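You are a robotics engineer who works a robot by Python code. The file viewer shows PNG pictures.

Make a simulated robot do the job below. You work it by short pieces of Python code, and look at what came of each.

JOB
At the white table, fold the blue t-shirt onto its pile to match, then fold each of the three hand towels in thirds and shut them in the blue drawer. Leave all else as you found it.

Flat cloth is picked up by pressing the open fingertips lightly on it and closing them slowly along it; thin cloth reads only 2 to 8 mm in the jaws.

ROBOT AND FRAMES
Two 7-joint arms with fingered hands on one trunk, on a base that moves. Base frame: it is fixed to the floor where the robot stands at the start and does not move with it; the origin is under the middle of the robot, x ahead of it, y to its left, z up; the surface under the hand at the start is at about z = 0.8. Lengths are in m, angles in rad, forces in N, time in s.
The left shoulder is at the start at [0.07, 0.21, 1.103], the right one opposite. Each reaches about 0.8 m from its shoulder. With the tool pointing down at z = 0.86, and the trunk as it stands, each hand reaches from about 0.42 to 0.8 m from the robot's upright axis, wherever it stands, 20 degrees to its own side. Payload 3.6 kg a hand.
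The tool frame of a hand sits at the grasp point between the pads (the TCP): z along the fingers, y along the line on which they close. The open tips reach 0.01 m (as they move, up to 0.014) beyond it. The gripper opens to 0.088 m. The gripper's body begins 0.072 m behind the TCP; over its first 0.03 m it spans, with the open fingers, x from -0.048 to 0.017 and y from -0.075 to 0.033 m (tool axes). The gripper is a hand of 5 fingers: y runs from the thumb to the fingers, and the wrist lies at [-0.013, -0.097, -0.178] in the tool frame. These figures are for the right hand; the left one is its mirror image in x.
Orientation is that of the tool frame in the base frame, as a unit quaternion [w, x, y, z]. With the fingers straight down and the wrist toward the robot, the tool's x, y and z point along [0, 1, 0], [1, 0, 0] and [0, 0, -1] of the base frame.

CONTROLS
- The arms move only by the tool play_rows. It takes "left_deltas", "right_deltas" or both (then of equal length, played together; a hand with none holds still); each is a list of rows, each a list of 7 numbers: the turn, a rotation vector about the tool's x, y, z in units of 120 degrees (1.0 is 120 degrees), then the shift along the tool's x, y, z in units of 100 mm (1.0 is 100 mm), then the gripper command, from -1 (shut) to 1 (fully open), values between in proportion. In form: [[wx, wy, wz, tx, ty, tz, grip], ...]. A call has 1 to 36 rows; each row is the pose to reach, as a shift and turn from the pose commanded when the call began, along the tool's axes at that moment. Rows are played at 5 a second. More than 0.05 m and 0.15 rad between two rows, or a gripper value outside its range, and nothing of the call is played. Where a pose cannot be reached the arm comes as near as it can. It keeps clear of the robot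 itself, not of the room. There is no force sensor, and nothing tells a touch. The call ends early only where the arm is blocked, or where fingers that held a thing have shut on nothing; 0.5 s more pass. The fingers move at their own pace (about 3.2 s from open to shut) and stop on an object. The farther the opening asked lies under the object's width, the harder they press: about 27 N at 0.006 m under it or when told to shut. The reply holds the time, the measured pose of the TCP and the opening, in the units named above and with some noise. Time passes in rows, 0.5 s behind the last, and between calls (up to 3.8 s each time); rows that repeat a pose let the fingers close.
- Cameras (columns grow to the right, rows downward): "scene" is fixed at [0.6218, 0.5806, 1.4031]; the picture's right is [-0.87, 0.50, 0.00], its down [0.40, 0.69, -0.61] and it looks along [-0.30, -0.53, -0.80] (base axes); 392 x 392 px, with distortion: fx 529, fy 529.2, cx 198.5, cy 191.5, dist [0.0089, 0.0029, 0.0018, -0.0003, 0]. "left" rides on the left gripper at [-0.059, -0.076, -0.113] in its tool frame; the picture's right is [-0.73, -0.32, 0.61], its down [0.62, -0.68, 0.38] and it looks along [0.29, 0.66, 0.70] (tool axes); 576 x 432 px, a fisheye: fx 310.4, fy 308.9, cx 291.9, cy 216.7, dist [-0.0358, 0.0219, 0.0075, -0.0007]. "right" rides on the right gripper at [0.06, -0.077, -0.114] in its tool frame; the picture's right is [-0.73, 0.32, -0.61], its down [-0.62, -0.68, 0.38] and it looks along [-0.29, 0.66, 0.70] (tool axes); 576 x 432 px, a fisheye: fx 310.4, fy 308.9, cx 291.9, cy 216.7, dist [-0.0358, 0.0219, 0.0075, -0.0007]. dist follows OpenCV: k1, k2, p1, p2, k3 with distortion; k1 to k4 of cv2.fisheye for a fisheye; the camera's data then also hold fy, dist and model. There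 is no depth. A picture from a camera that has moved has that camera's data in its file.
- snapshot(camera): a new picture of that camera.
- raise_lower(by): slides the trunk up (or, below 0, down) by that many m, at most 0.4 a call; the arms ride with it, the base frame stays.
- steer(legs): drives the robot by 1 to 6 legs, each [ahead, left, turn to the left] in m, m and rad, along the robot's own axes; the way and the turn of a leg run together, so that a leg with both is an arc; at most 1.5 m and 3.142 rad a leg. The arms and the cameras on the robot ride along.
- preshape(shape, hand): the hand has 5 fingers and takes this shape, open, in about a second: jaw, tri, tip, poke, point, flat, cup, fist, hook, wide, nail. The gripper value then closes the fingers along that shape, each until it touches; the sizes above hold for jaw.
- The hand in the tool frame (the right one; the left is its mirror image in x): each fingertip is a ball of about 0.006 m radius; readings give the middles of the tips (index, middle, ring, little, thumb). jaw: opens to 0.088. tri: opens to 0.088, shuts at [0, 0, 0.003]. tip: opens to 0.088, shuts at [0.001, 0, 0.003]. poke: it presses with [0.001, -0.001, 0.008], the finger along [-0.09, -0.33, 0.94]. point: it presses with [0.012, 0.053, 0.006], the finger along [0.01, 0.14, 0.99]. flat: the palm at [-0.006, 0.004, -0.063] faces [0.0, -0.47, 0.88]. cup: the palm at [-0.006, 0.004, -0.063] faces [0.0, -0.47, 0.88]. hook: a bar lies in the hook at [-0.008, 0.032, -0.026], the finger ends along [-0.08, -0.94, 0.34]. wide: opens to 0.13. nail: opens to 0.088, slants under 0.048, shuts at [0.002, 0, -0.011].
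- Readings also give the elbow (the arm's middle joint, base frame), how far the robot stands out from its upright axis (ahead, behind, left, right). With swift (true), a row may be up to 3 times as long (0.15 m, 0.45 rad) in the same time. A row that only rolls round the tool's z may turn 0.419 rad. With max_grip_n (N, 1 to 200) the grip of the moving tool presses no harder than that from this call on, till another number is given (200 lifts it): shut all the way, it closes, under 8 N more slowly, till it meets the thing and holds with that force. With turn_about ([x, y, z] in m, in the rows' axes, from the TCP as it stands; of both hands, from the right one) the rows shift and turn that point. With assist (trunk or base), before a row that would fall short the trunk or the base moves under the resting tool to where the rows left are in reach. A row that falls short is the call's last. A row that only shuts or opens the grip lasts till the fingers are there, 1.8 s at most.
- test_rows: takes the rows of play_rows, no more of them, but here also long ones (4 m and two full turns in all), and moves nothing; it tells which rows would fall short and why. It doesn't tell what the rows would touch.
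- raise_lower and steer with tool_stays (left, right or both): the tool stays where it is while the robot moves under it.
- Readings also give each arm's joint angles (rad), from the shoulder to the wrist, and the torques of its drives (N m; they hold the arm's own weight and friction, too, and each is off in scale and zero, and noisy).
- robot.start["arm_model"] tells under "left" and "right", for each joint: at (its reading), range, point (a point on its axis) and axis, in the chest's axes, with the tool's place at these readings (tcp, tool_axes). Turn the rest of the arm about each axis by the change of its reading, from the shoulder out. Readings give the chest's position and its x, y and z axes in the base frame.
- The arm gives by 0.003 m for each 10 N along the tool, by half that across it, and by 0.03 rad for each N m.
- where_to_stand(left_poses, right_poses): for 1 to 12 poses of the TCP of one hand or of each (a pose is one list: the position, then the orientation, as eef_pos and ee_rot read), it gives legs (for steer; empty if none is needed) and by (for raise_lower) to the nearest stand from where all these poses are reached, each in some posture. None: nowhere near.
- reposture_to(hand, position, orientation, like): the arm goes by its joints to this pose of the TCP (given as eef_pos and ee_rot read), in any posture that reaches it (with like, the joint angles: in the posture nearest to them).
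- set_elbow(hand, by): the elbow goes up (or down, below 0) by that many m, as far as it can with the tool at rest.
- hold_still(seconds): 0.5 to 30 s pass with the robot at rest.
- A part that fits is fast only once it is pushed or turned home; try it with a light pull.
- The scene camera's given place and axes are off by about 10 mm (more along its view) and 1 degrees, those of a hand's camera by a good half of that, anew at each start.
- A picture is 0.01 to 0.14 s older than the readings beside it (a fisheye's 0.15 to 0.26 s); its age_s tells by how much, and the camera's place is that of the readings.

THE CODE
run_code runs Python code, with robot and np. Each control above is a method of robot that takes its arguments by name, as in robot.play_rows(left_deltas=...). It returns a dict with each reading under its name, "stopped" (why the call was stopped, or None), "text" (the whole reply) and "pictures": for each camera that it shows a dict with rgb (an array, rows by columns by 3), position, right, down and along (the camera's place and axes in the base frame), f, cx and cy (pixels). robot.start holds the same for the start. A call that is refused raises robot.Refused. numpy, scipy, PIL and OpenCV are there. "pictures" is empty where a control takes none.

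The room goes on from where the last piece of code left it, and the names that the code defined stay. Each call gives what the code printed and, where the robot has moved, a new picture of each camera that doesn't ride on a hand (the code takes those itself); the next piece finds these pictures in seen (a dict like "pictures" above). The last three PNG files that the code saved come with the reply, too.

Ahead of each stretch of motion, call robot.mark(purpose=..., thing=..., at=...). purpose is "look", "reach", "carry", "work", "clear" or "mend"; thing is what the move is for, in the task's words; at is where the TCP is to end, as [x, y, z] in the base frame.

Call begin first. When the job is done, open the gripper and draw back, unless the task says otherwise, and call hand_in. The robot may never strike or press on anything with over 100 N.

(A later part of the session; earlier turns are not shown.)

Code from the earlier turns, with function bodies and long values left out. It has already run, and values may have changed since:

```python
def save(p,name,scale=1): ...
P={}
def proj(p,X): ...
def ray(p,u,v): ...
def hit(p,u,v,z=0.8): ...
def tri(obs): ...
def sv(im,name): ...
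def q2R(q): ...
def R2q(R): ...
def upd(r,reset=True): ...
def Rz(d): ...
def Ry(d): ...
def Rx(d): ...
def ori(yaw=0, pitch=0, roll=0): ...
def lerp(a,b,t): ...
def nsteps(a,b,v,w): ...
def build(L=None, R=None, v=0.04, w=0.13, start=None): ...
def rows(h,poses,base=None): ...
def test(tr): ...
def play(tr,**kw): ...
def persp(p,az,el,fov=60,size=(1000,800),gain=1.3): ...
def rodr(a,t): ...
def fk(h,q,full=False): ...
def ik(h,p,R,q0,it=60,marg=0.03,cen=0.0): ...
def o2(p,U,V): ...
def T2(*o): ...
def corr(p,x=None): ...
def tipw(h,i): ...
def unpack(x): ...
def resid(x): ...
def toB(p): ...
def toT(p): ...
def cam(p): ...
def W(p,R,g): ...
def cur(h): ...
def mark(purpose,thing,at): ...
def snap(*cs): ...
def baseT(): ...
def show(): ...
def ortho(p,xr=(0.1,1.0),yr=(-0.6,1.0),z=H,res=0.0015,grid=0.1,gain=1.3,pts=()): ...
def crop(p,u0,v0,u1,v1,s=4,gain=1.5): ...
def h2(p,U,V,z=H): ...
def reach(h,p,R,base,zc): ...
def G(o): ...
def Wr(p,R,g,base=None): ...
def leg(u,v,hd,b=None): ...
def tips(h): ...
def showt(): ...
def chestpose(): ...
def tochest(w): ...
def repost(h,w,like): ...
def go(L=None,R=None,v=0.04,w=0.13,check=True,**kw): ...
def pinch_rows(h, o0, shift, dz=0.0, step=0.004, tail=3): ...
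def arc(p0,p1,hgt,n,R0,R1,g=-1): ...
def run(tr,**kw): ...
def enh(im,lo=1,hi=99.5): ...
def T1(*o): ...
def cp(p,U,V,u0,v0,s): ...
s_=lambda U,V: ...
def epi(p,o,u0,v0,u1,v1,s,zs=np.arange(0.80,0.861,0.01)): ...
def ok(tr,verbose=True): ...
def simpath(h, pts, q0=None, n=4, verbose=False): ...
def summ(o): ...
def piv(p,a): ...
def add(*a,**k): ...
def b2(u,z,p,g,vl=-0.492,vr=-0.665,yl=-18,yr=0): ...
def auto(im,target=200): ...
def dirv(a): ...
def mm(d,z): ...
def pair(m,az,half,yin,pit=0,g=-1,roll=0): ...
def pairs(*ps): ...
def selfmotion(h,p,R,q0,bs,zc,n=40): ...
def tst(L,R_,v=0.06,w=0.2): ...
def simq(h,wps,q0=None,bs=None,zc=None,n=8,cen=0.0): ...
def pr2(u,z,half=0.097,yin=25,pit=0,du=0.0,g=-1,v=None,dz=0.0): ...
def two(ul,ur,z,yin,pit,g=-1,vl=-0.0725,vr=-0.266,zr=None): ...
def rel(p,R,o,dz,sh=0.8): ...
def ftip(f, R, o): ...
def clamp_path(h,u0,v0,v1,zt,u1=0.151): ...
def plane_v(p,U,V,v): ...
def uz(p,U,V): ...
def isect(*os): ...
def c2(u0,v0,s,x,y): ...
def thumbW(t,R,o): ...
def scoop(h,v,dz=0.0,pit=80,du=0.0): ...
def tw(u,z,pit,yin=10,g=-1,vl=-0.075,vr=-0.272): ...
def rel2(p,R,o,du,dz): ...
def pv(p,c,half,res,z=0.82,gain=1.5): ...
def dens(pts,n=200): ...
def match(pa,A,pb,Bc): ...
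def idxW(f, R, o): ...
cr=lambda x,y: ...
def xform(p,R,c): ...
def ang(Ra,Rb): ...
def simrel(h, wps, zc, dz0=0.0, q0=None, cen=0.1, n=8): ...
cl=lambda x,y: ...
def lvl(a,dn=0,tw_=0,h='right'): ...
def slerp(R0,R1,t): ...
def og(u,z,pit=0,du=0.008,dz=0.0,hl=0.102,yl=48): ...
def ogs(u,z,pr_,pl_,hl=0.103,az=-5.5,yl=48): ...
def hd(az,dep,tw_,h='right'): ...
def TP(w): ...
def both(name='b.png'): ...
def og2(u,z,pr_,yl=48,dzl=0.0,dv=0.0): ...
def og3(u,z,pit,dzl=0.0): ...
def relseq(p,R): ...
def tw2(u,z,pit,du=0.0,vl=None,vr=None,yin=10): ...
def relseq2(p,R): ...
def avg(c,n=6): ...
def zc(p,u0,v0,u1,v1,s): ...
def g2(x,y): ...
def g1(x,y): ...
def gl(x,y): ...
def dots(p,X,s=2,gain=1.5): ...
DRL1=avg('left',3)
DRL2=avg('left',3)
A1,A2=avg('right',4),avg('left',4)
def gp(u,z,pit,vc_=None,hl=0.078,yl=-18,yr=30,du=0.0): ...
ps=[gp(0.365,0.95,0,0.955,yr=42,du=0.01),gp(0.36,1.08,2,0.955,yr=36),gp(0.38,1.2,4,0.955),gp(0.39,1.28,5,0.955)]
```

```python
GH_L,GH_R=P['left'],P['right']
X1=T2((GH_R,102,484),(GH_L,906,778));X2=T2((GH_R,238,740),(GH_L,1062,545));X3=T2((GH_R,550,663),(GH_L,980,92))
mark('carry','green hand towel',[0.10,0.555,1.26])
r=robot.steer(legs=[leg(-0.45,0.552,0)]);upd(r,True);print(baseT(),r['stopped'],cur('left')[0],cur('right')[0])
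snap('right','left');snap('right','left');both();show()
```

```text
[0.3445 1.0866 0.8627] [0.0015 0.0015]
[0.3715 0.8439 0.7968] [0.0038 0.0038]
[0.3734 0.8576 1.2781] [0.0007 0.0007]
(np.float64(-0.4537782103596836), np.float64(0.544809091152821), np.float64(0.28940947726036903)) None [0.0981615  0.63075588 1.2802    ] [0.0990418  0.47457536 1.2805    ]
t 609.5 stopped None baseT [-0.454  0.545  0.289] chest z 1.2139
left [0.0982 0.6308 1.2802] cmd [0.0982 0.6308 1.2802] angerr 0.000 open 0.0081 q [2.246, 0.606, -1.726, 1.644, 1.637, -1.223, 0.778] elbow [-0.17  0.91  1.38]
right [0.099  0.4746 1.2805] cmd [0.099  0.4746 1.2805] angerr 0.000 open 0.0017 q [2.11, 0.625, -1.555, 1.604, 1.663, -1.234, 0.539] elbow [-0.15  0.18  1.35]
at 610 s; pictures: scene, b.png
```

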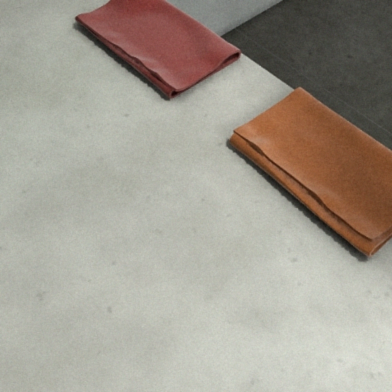

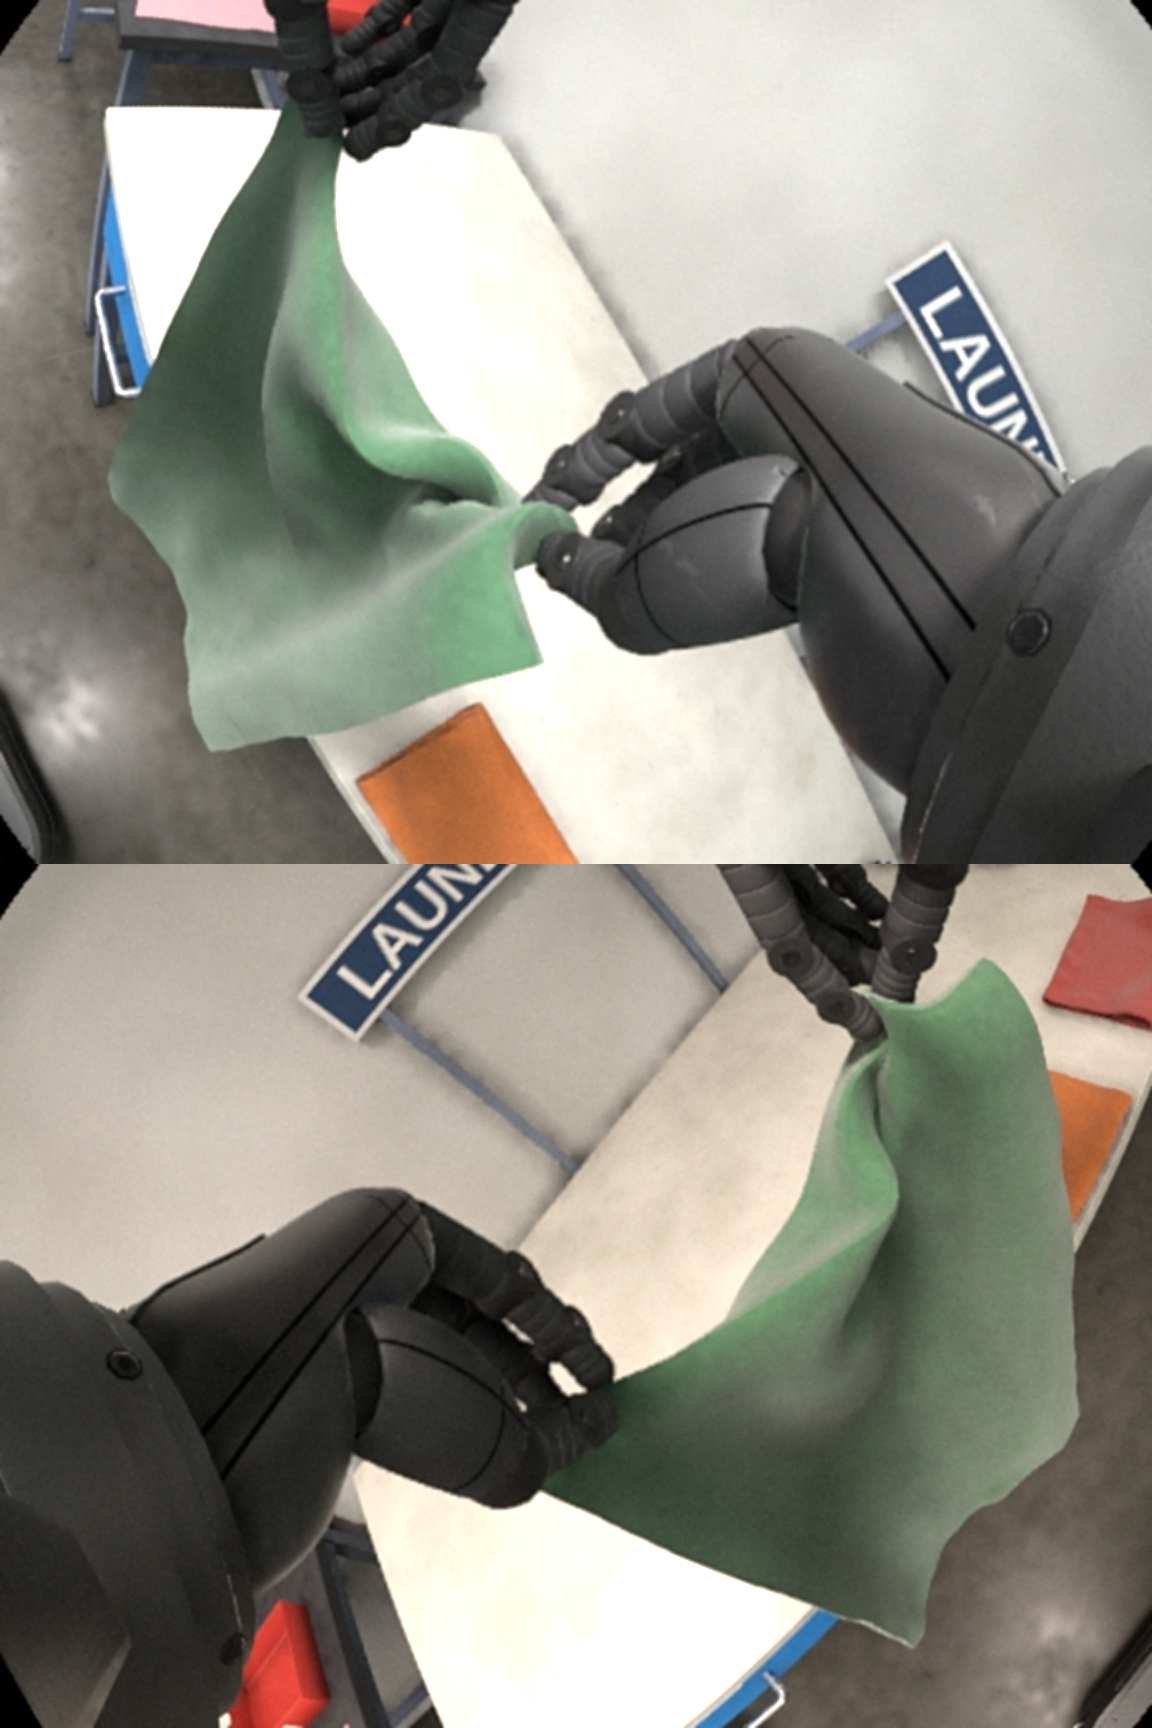

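```python
GH_L,GH_R=avg('left',3),avg('right',3)
X1=T2((GH_R,110,478),(GH_L,914,783));X2=T2((GH_R,212,750),(GH_L,1078,550));X3=T2((GH_R,542,663),(GH_L,985,95))
E_=match(GH_R,[(120,507),(155,548),(182,595),(186,640),(190,700)],GH_L,[(914,783),(925,760),(928,720),(945,678),(975,645),(1005,632),(1040,600),(1066,580),(1078,550)])
sv(np.hstack([crop(GH_R,40,200,180,400,5,1.5),crop(GH_L,420,220,560,420,5,1.5)]),'a.png')
```

```text
[0.0492 0.6775 0.8915] [0.0097 0.0097]
[0.0558 0.4468 0.8302] [0.0012 0.0012]
[0.0808 0.457  1.2781] [0.0009 0.0009]
[0.031 0.573 1.123] 0.0
[0.065 0.591 0.964] 0.0
[0.121 0.606 0.66 ] 0.0016
[0.091 0.548 0.753] 0.0
[0.059 0.492 0.825] 0.0
at 613 s; pictures: a.png
```

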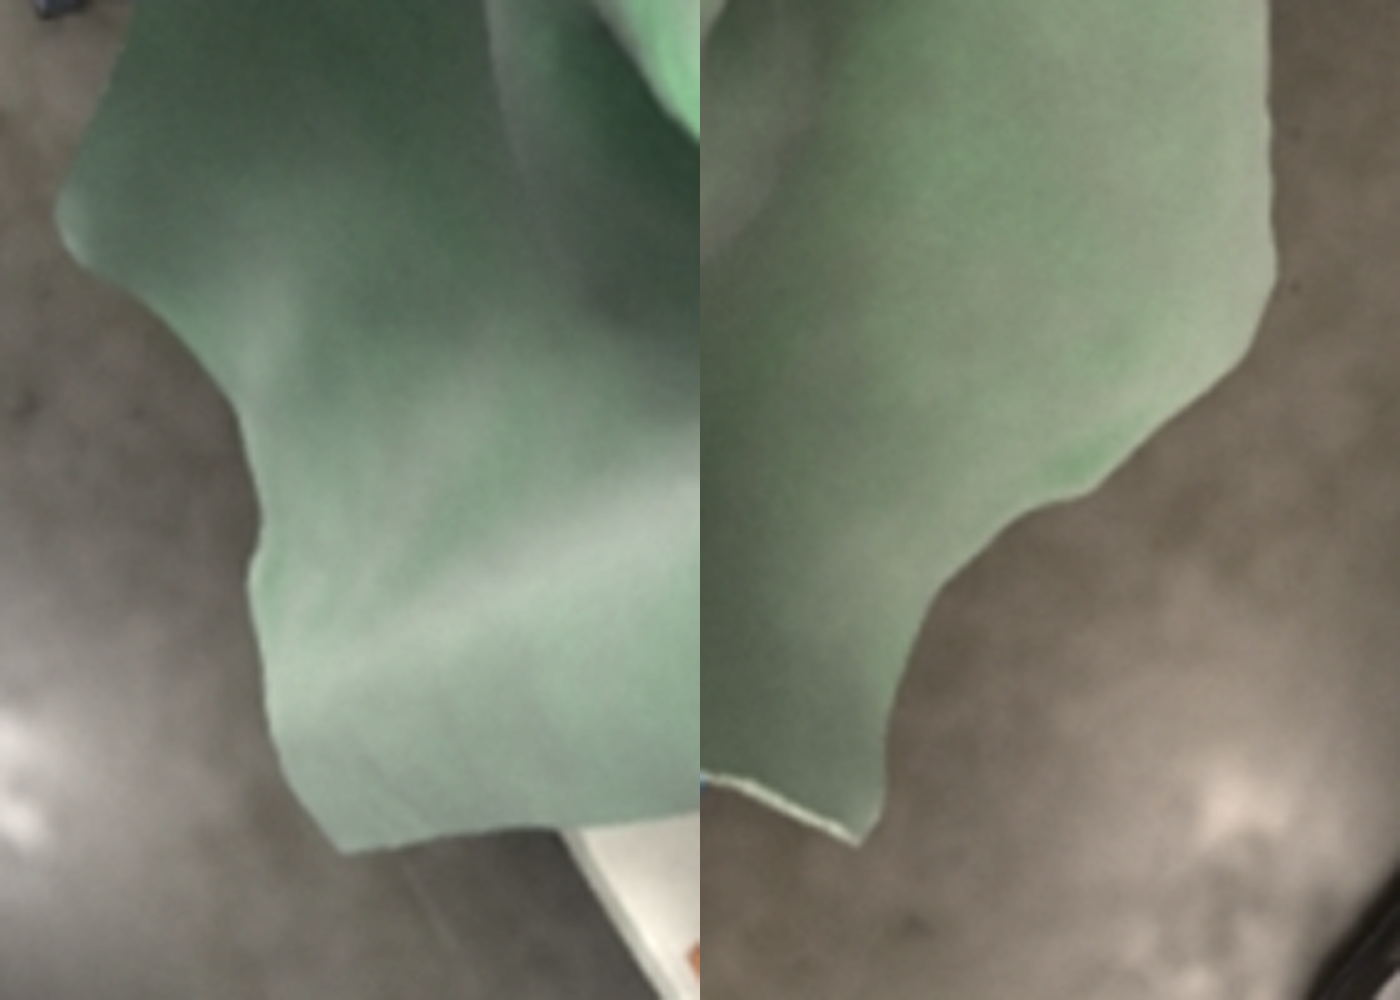

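```python
sv(np.hstack([crop(DRL1,400,70,560,300,5,0.9),crop(DRL2,400,40,560,270,5,0.9)]),'a.png')
sv(np.hstack([crop(DRL1,330,290,460,400,6,1.0),crop(DRL2,330,260,460,370,6,1.0)]),'b.png')
sv(crop(GH_R,30,90,100,220,8,1.0),'c.png');print(DRL1['position'],DRL2['position'],GH_R['position'])
```

```text
[-0.08314565  1.21771205  0.96269645] [-0.07286982  1.25198553  1.01430954] [-0.00277679  0.48293651  1.39177123]
at 613 s; pictures: a.png, b.png, c.png
```

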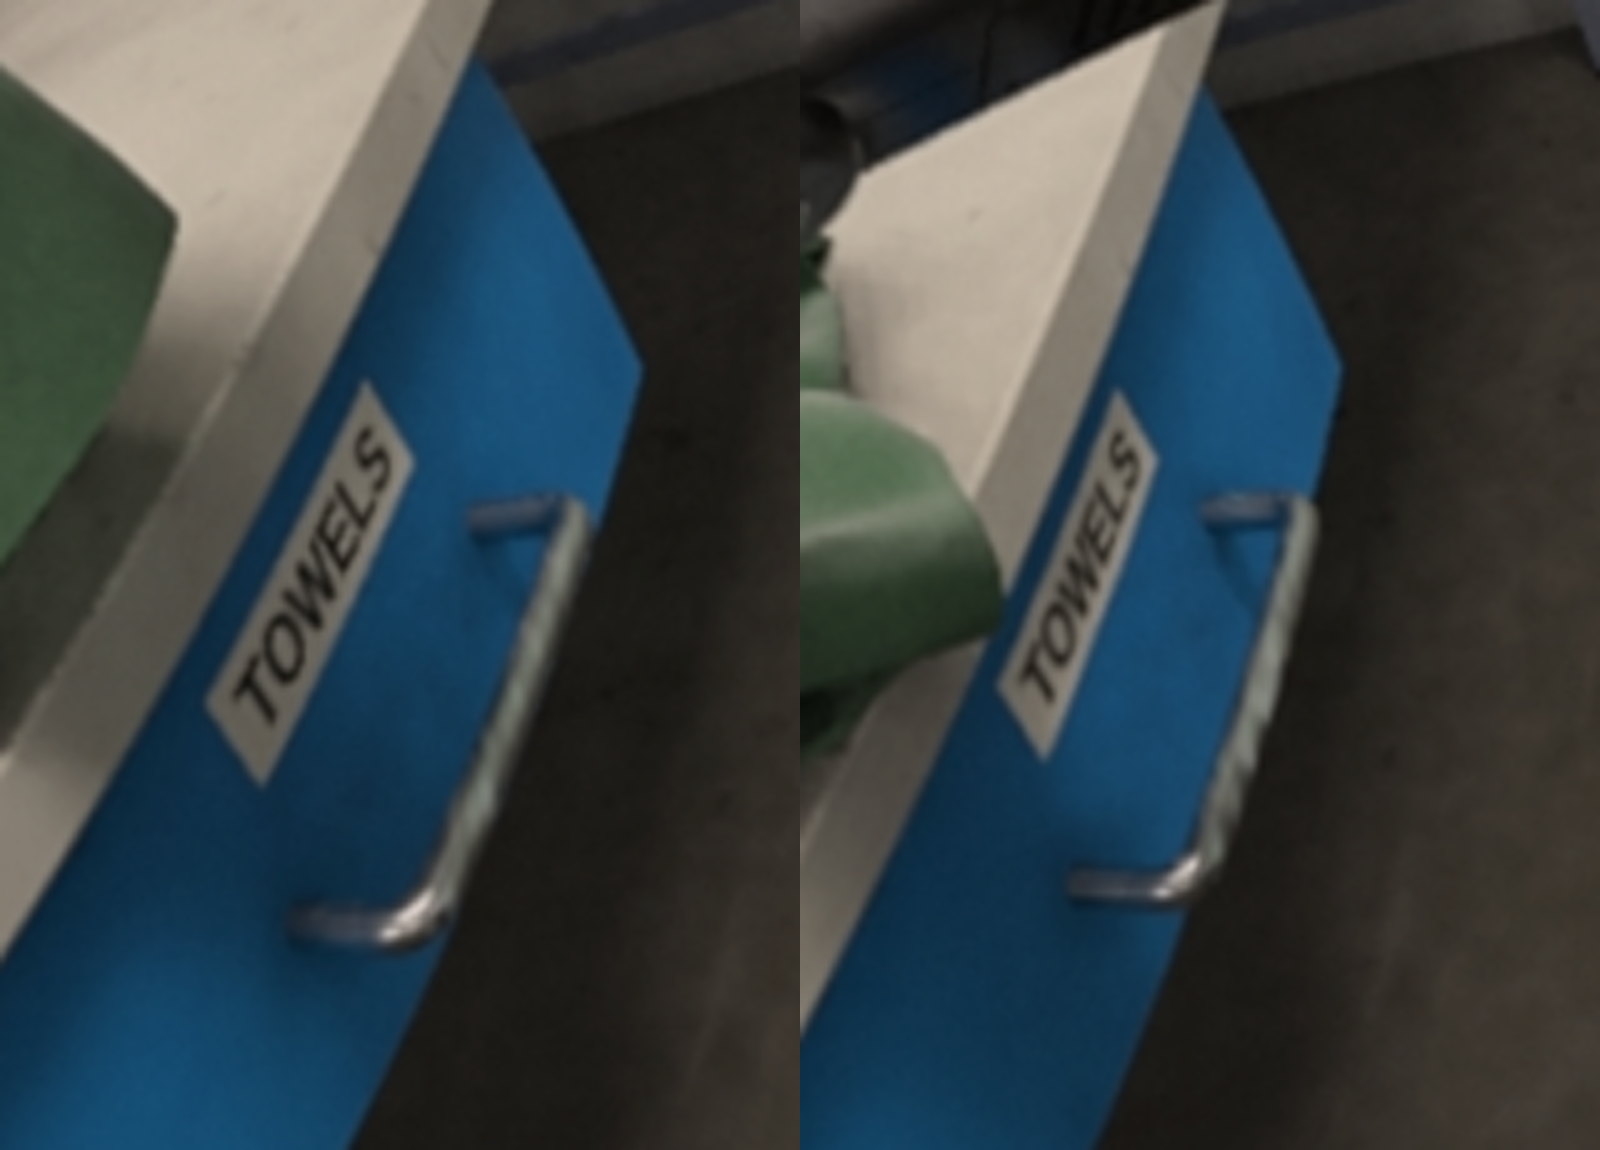

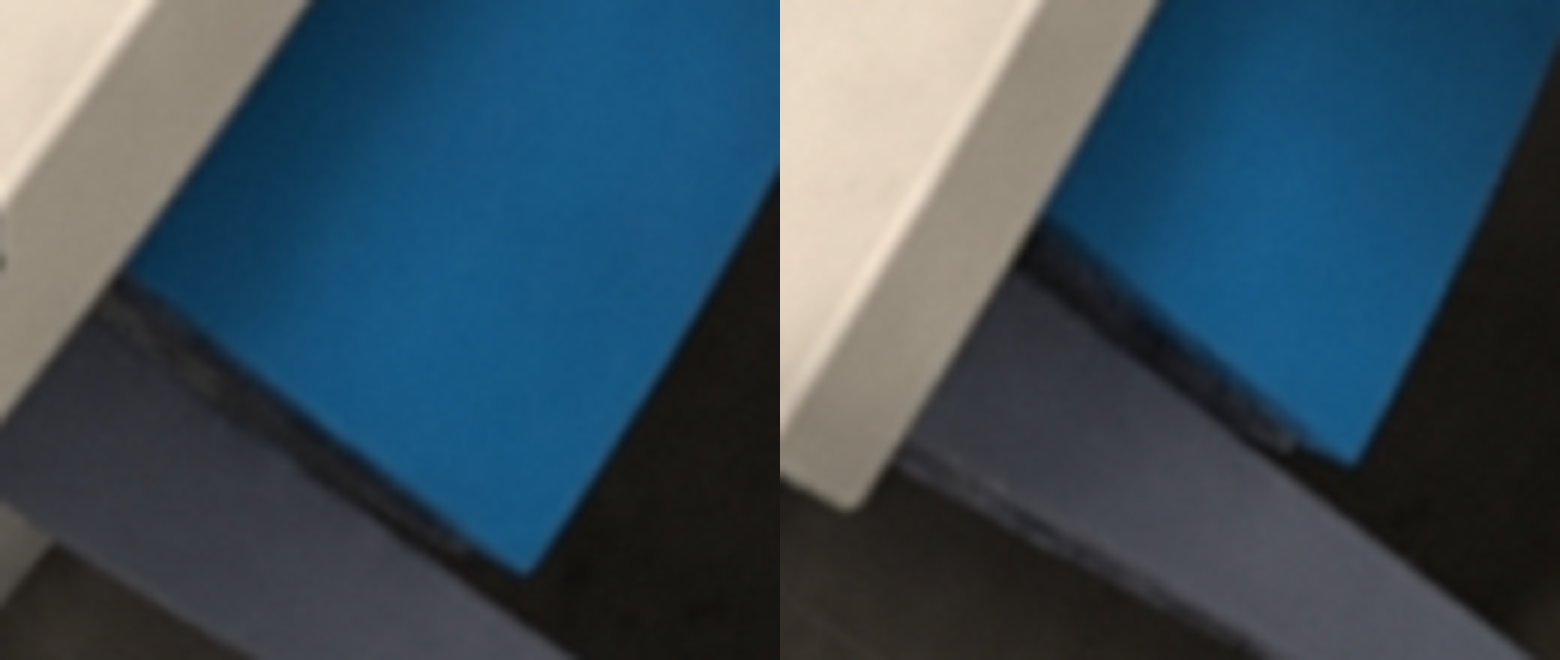

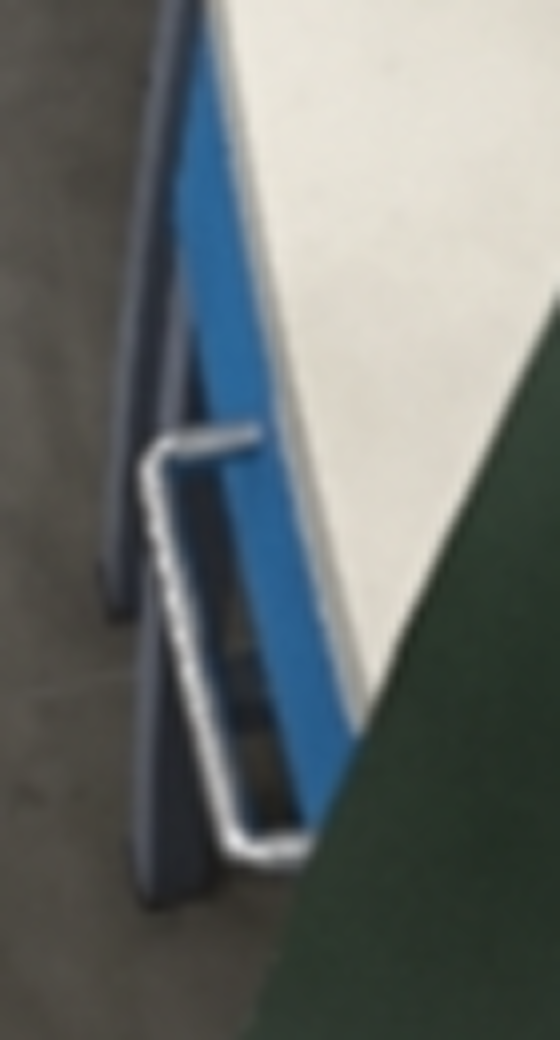

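```python
d1=lambda x,y:(DRL1,*c2(400,70,5,x,y));d2=lambda x,y:(DRL2,*c2(400,40,5,x-800,y));d3=lambda x,y:(GH_R,*c2(30,90,8,x,y))
print('left post foot');HLf=T2(d1(295,918),d2(1070,884),d3(262,434))
print('left bend');HLb=T2(d1(425,928),d2(1192,888),d3(152,452))
print('right bend');HRb=T2(d1(575,508),d2(1302,508),d3(235,848))
print('right foot');T2(d1(472,519),d2(1207,513))
print('bottom right');T2(d1(643,368),d2(1342,368))
print('bottom left');T2((DRL1,*c2(330,290,6,527,575)),(DRL2,*c2(330,260,6,1355-780,468)),d3(175,215))
def plane_u(p,U,V,u):
    d=ray(p,(U-.5)/2,(V-.5)/2);t=(u-p['position'][0])/d[0];return (p['position']+t*d).round(4)
for u_ in(0.15,0.16,0.17): print(u_,plane_u(*d1(643,368),u_),plane_u(*d2(1342,368),u_),plane_u(*d1(472,519),u_),plane_u(*d1(295,918),u_))
```

```text
left post foot
[0.1697 1.0207 0.6777] [0.0018 0.0018 0.0009]
left bend
[0.1278 1.0198 0.6778] [0.0012 0.0011 0.0002]
right bend
[0.1279 0.8656 0.6796] [0.0016 0.0015 0.0022]
right foot
[0.1563 0.8816 0.6942] [0.0006 0.0006]
bottom right
[0.1563 0.7202 0.6274] [0.0006 0.0006]
bottom left
[0.169  1.1906 0.6053] [0.002  0.0014 0.0017]
0.15 [0.15   0.7322 0.6361] [0.15   0.7361 0.6384] [0.15   0.8895 0.7012] [0.15   1.035  0.7012]
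0.16 [0.16   0.7114 0.6221] [0.16   0.713  0.6215] [0.16   0.8755 0.69  ] [0.16   1.0271 0.69  ]
0.17 [0.17   0.6906 0.6081] [0.17   0.6898 0.6047] [0.17   0.8614 0.6788] [0.17   1.0193 0.6787]
at 613 s; pictures: none, as the robot has not moved
```

```python
def gq(u,z,pit,du,dz,vc_=0.54,hl=0.08,yl=-14,yr=30): return W([u+du/2,vc_+hl,z+dz/2],ori(yl,pit),-1),W([u-du/2,vc_-hl,z-dz/2],ori(yr,pit),-1)
mark('work','green hand towel: lay it flat',[0.555,0.54,0.86])
go(*pairs(gq(0.10,1.08,5,0,-0.035)),v=0.025)
r=robot.steer(legs=[leg(-0.15,0.54,0)]);upd(r,True);print(baseT(),r['stopped'],cur('left')[0],cur('right')[0])
snap('right','left');snap('right','left');both();show()
```

```text
(np.float64(-0.15399735922476399), np.float64(0.5386754712735666), np.float64(-0.11166097933120689)) None [0.40209943 0.61077962 1.0612    ] [0.4022231  0.45097729 1.0969    ]
t 619.2 stopped None baseT [-0.154  0.539 -0.112] chest z 1.2138
left [0.4021 0.6108 1.0612] cmd [0.4021 0.6108 1.0612] angerr 0.000 open 0.0081 q [1.941, 0.627, -1.96, 1.937, 1.073, -0.988, 1.285] elbow [0.17 0.91 1.3 ]
right [0.4022 0.451  1.0969] cmd [0.4022 0.451  1.0969] angerr 0.000 open 0.0017 q [1.833, 0.768, -1.726, 1.901, 1.278, -0.956, 0.759] elbow [0.15 0.14 1.27]
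at 620 s; pictures: scene, b.png
```

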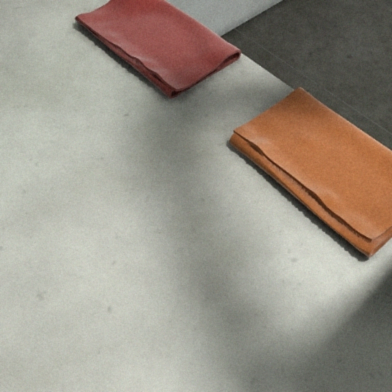

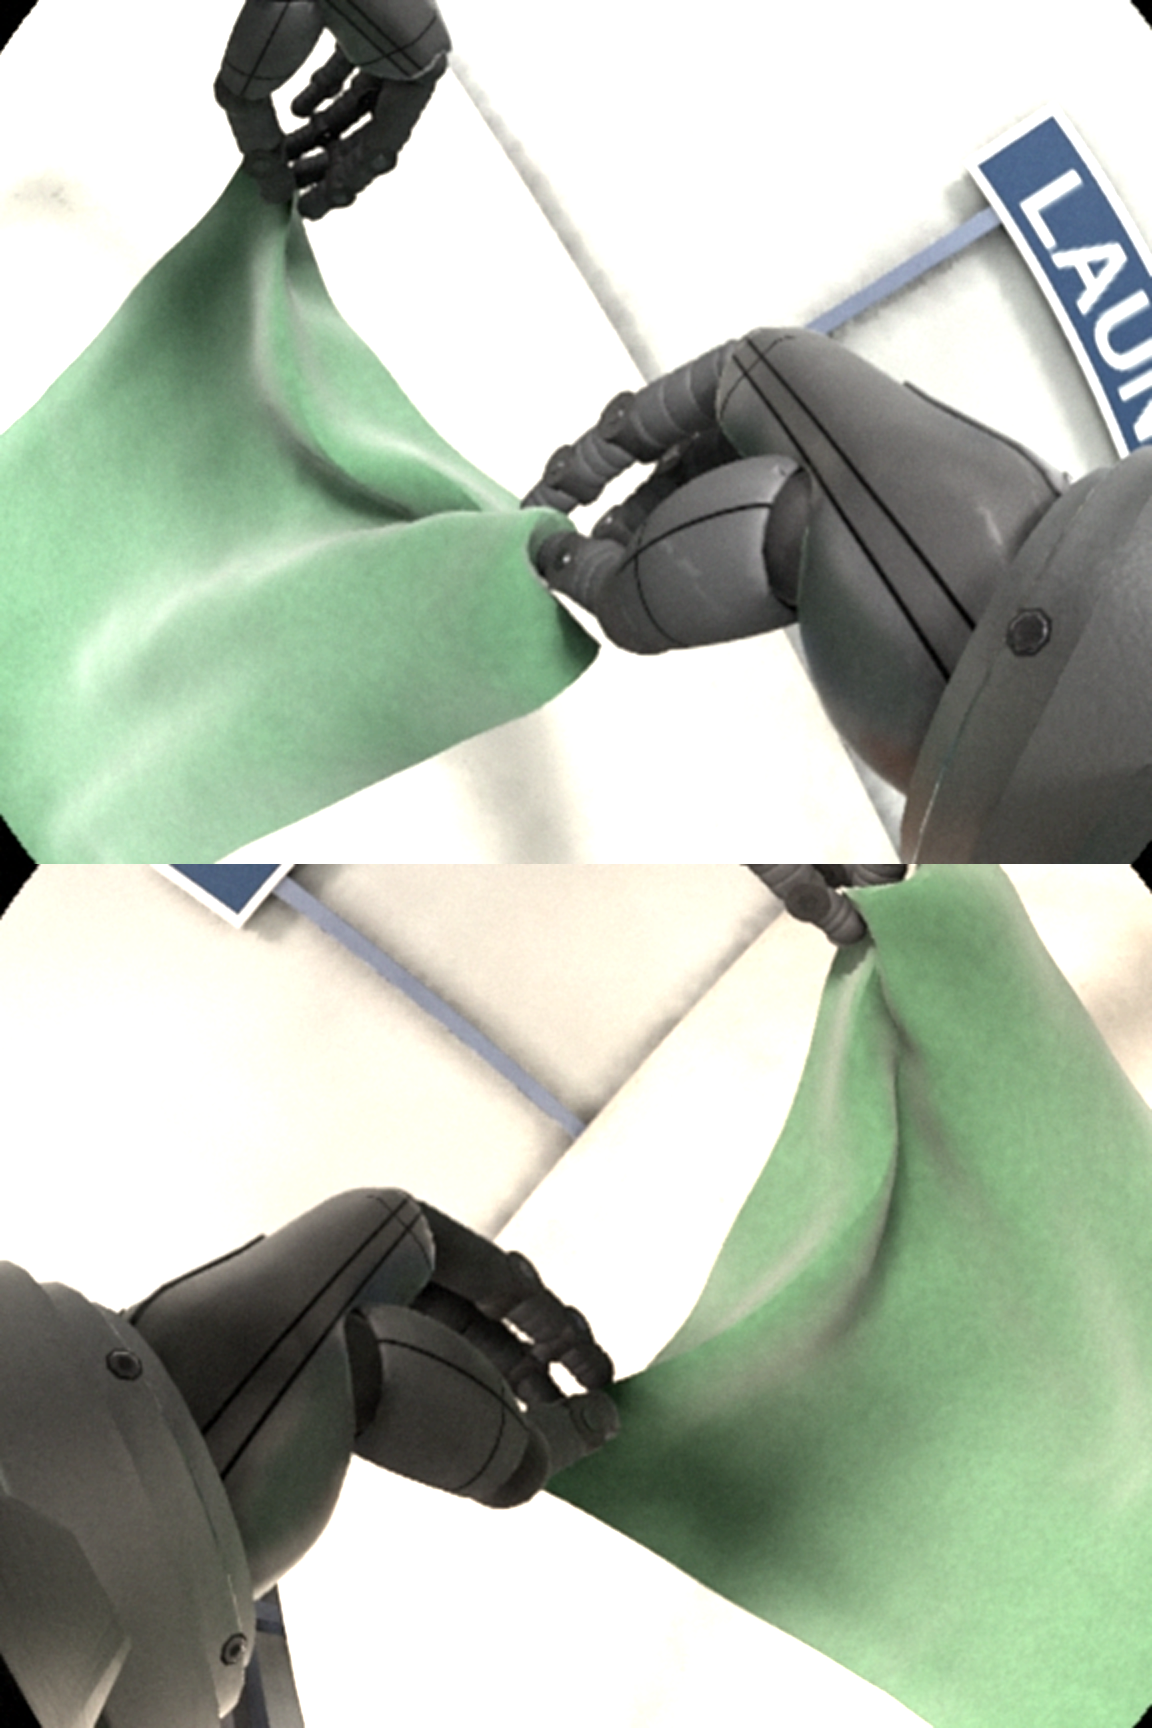

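```python
ps=[gq(0.455,1.02,5,-0.012,-0.028,0.536,0.083),gq(0.505,0.95,5,-0.024,-0.018,0.536,0.086),gq(0.54,0.89,5,-0.032,-0.008,0.536,0.088,yr=25),gq(0.558,0.86,5,-0.035,0,0.536,0.088,yr=22)]
go(*pairs(*ps),v=0.022)
snap('right','left','scene');GL,GR=avg('left',3),avg('right',3);both();show()
sv(np.hstack([pv(GL,(0.47,0.535),0.2,0.00047,0.804),pv(GR,(0.47,0.535),0.2,0.00047,0.804)]),'c.png')
```

```text
t 625.8 stopped None baseT [-0.154  0.539 -0.112] chest z 1.2178
left [0.5399 0.624  0.8613] cmd [0.5405 0.624  0.86  ] angerr 0.004 open 0.0078 q [1.44, 0.291, -2.035, 1.023, 1.026, -0.504, 1.005] elbow [0.22 0.81 1.17]
right [0.5748 0.4477 0.8611] cmd [0.5755 0.448  0.86  ] angerr 0.004 open 0.0017 q [1.283, 0.194, -1.691, 0.632, 1.435, -0.504, 0.145] elbow [0.21 0.3  1.13]
at 626 s; pictures: scene, b.png, c.png
```

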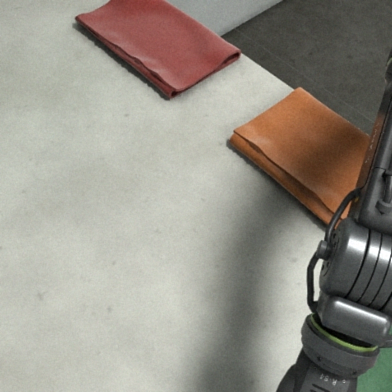

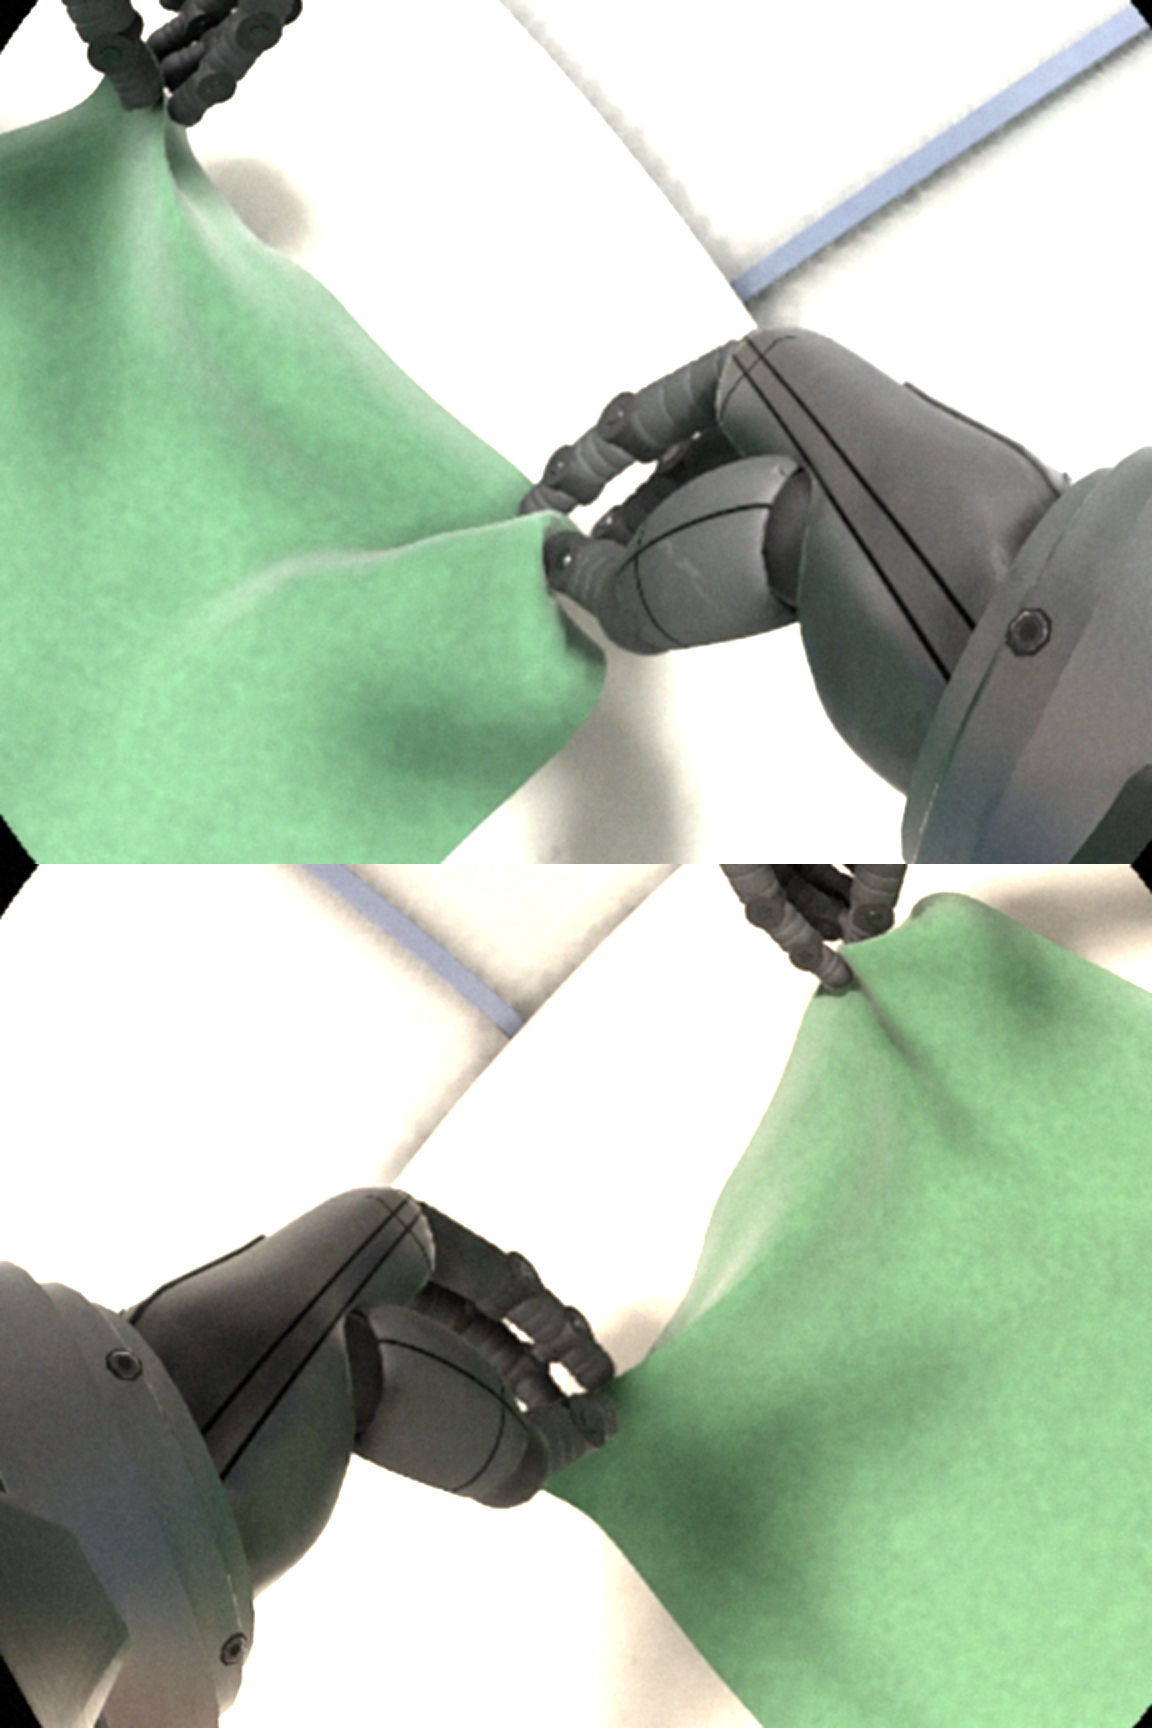

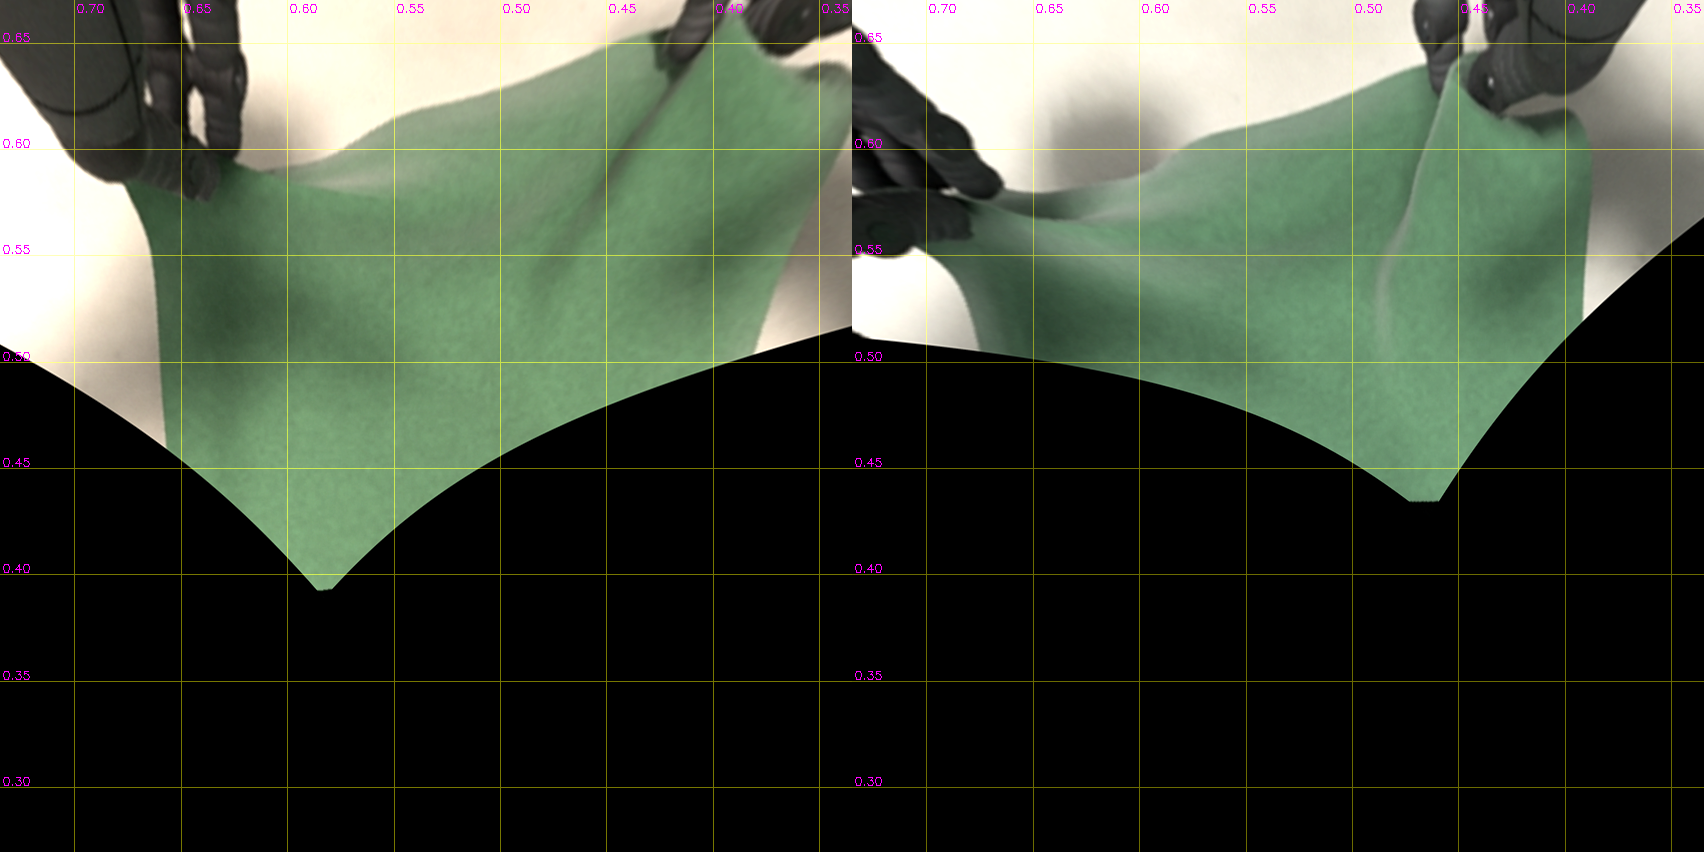

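```python
pl,RL,_=cur('left');pr,RR,_=cur('right')
go([W([0.54,0.626,0.838],RL,-1),W([0.536,0.628,0.822],RL,-1)],[W([0.579,0.446,0.84],RR,-1),W([0.581,0.444,0.824],RR,-1)],v=0.01)
pl,RL,_=cur('left');pr,RR,_=cur('right')
mark('clear','green hand towel',[0.52,0.54,0.88])
def opn(p,R): return [W(p+[du,0,dz],R,G(o)) for o,du,dz in[(0.014,0,0),(0.02,0,0),(0.027,0,0.002),(0.034,0,0.006),(0.04,0,0.014),(0.046,-0.004,0.026),(0.05,-0.012,0.042),(0.055,-0.03,0.058)]]
run({'left':opn(pl,RL),'right':opn(pr,RR)})
snap('right','left','scene');GL,GR=avg('left',2),avg('right',2);both()
sv(np.hstack([pv(GL,(0.5,0.535),0.2,0.00047,0.804),pv(GR,(0.5,0.535),0.2,0.00047,0.804)]),'c.png')
```

```text
right hand would fall short: row 5 (row 5: the arm is stretched; short by 0.006 m and 0.0 rad; the last pose is in reach with the trunk moved by -0.05 m; with assist the robot looks for a place from which the rows are in reach)
left fingertips at the last pose, as now bent (base frame): [[0.407, 0.718, 0.82], [0.405, 0.734, 0.822], [0.401, 0.747, 0.822], [0.402, 0.76, 0.834], [0.393, 0.722, 0.824]]
right fingertips at the last pose, as now bent (base frame): [[0.483, 0.568, 0.822], [0.484, 0.547, 0.825], [0.492, 0.536, 0.824], [0.499, 0.525, 0.835], [0.479, 0.555, 0.826]]
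Traceback (most recent call last):
  File "code267", line 2, in <module>
    go([W([0.54,0.626,0.838],RL,-1),W([0.536,0.628,0.822],RL,-1)],[W([0.579,0.446,0.84],RR,-1),W([0.581,0.444,0.824],RR,-1)],v=0.01)
    ~~^^^^^^^^^^^^^^^^^^^^^^^^^^^^^^^^^^^^^^^^^^^^^^^^^^^^^^^^^^^^^^^^^^^^^^^^^^^^^^^^^^^^^^^^^^^^^^^^^^^^^^^^^^^^^^^^^^^^^^^^^^^^^^
  File "code25", line 12, in go
    print(r['text']); raise RuntimeError('not reachable, nothing moved')
                      ^^^^^^^^^^^^^^^^^^^^^^^^^^^^^^^^^^^^^^^^^^^^^^^^^^
RuntimeError: not reachable, nothing moved
at 626 s; pictures: scene
```

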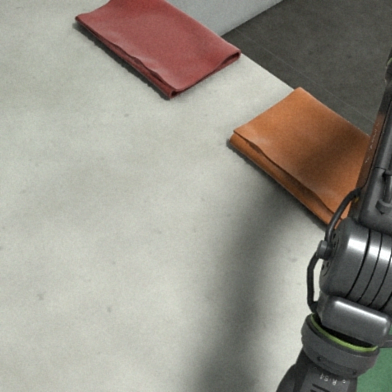

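```python
go([W([0.54,0.626,0.838],RL,-1),W([0.536,0.628,0.822],RL,-1)],[W([0.578,0.446,0.842],ori(22,13),-1),W([0.58,0.444,0.826],ori(22,20),-1)],v=0.01)
pl,RL,_=cur('left');pr,RR,_=cur('right')
mark('clear','green hand towel',[0.52,0.54,0.88])
def opn(p,R): return [W(p+[du,0,dz],R,G(o)) for o,du,dz in[(0.014,0,0),(0.02,0,0.001),(0.027,0,0.003),(0.034,0,0.007),(0.04,0,0.015),(0.046,-0.004,0.027),(0.05,-0.012,0.042),(0.055,-0.03,0.058)]]
run({'left':opn(pl,RL),'right':opn(pr,RR)})
snap('right','left','scene');GL,GR=avg('left',2),avg('right',2);both()
sv(np.hstack([pv(GL,(0.5,0.535),0.2,0.00047,0.804),pv(GR,(0.5,0.535),0.2,0.00047,0.804)]),'c.png')
```

```text
at 631 s; pictures: scene, b.png, c.png
```

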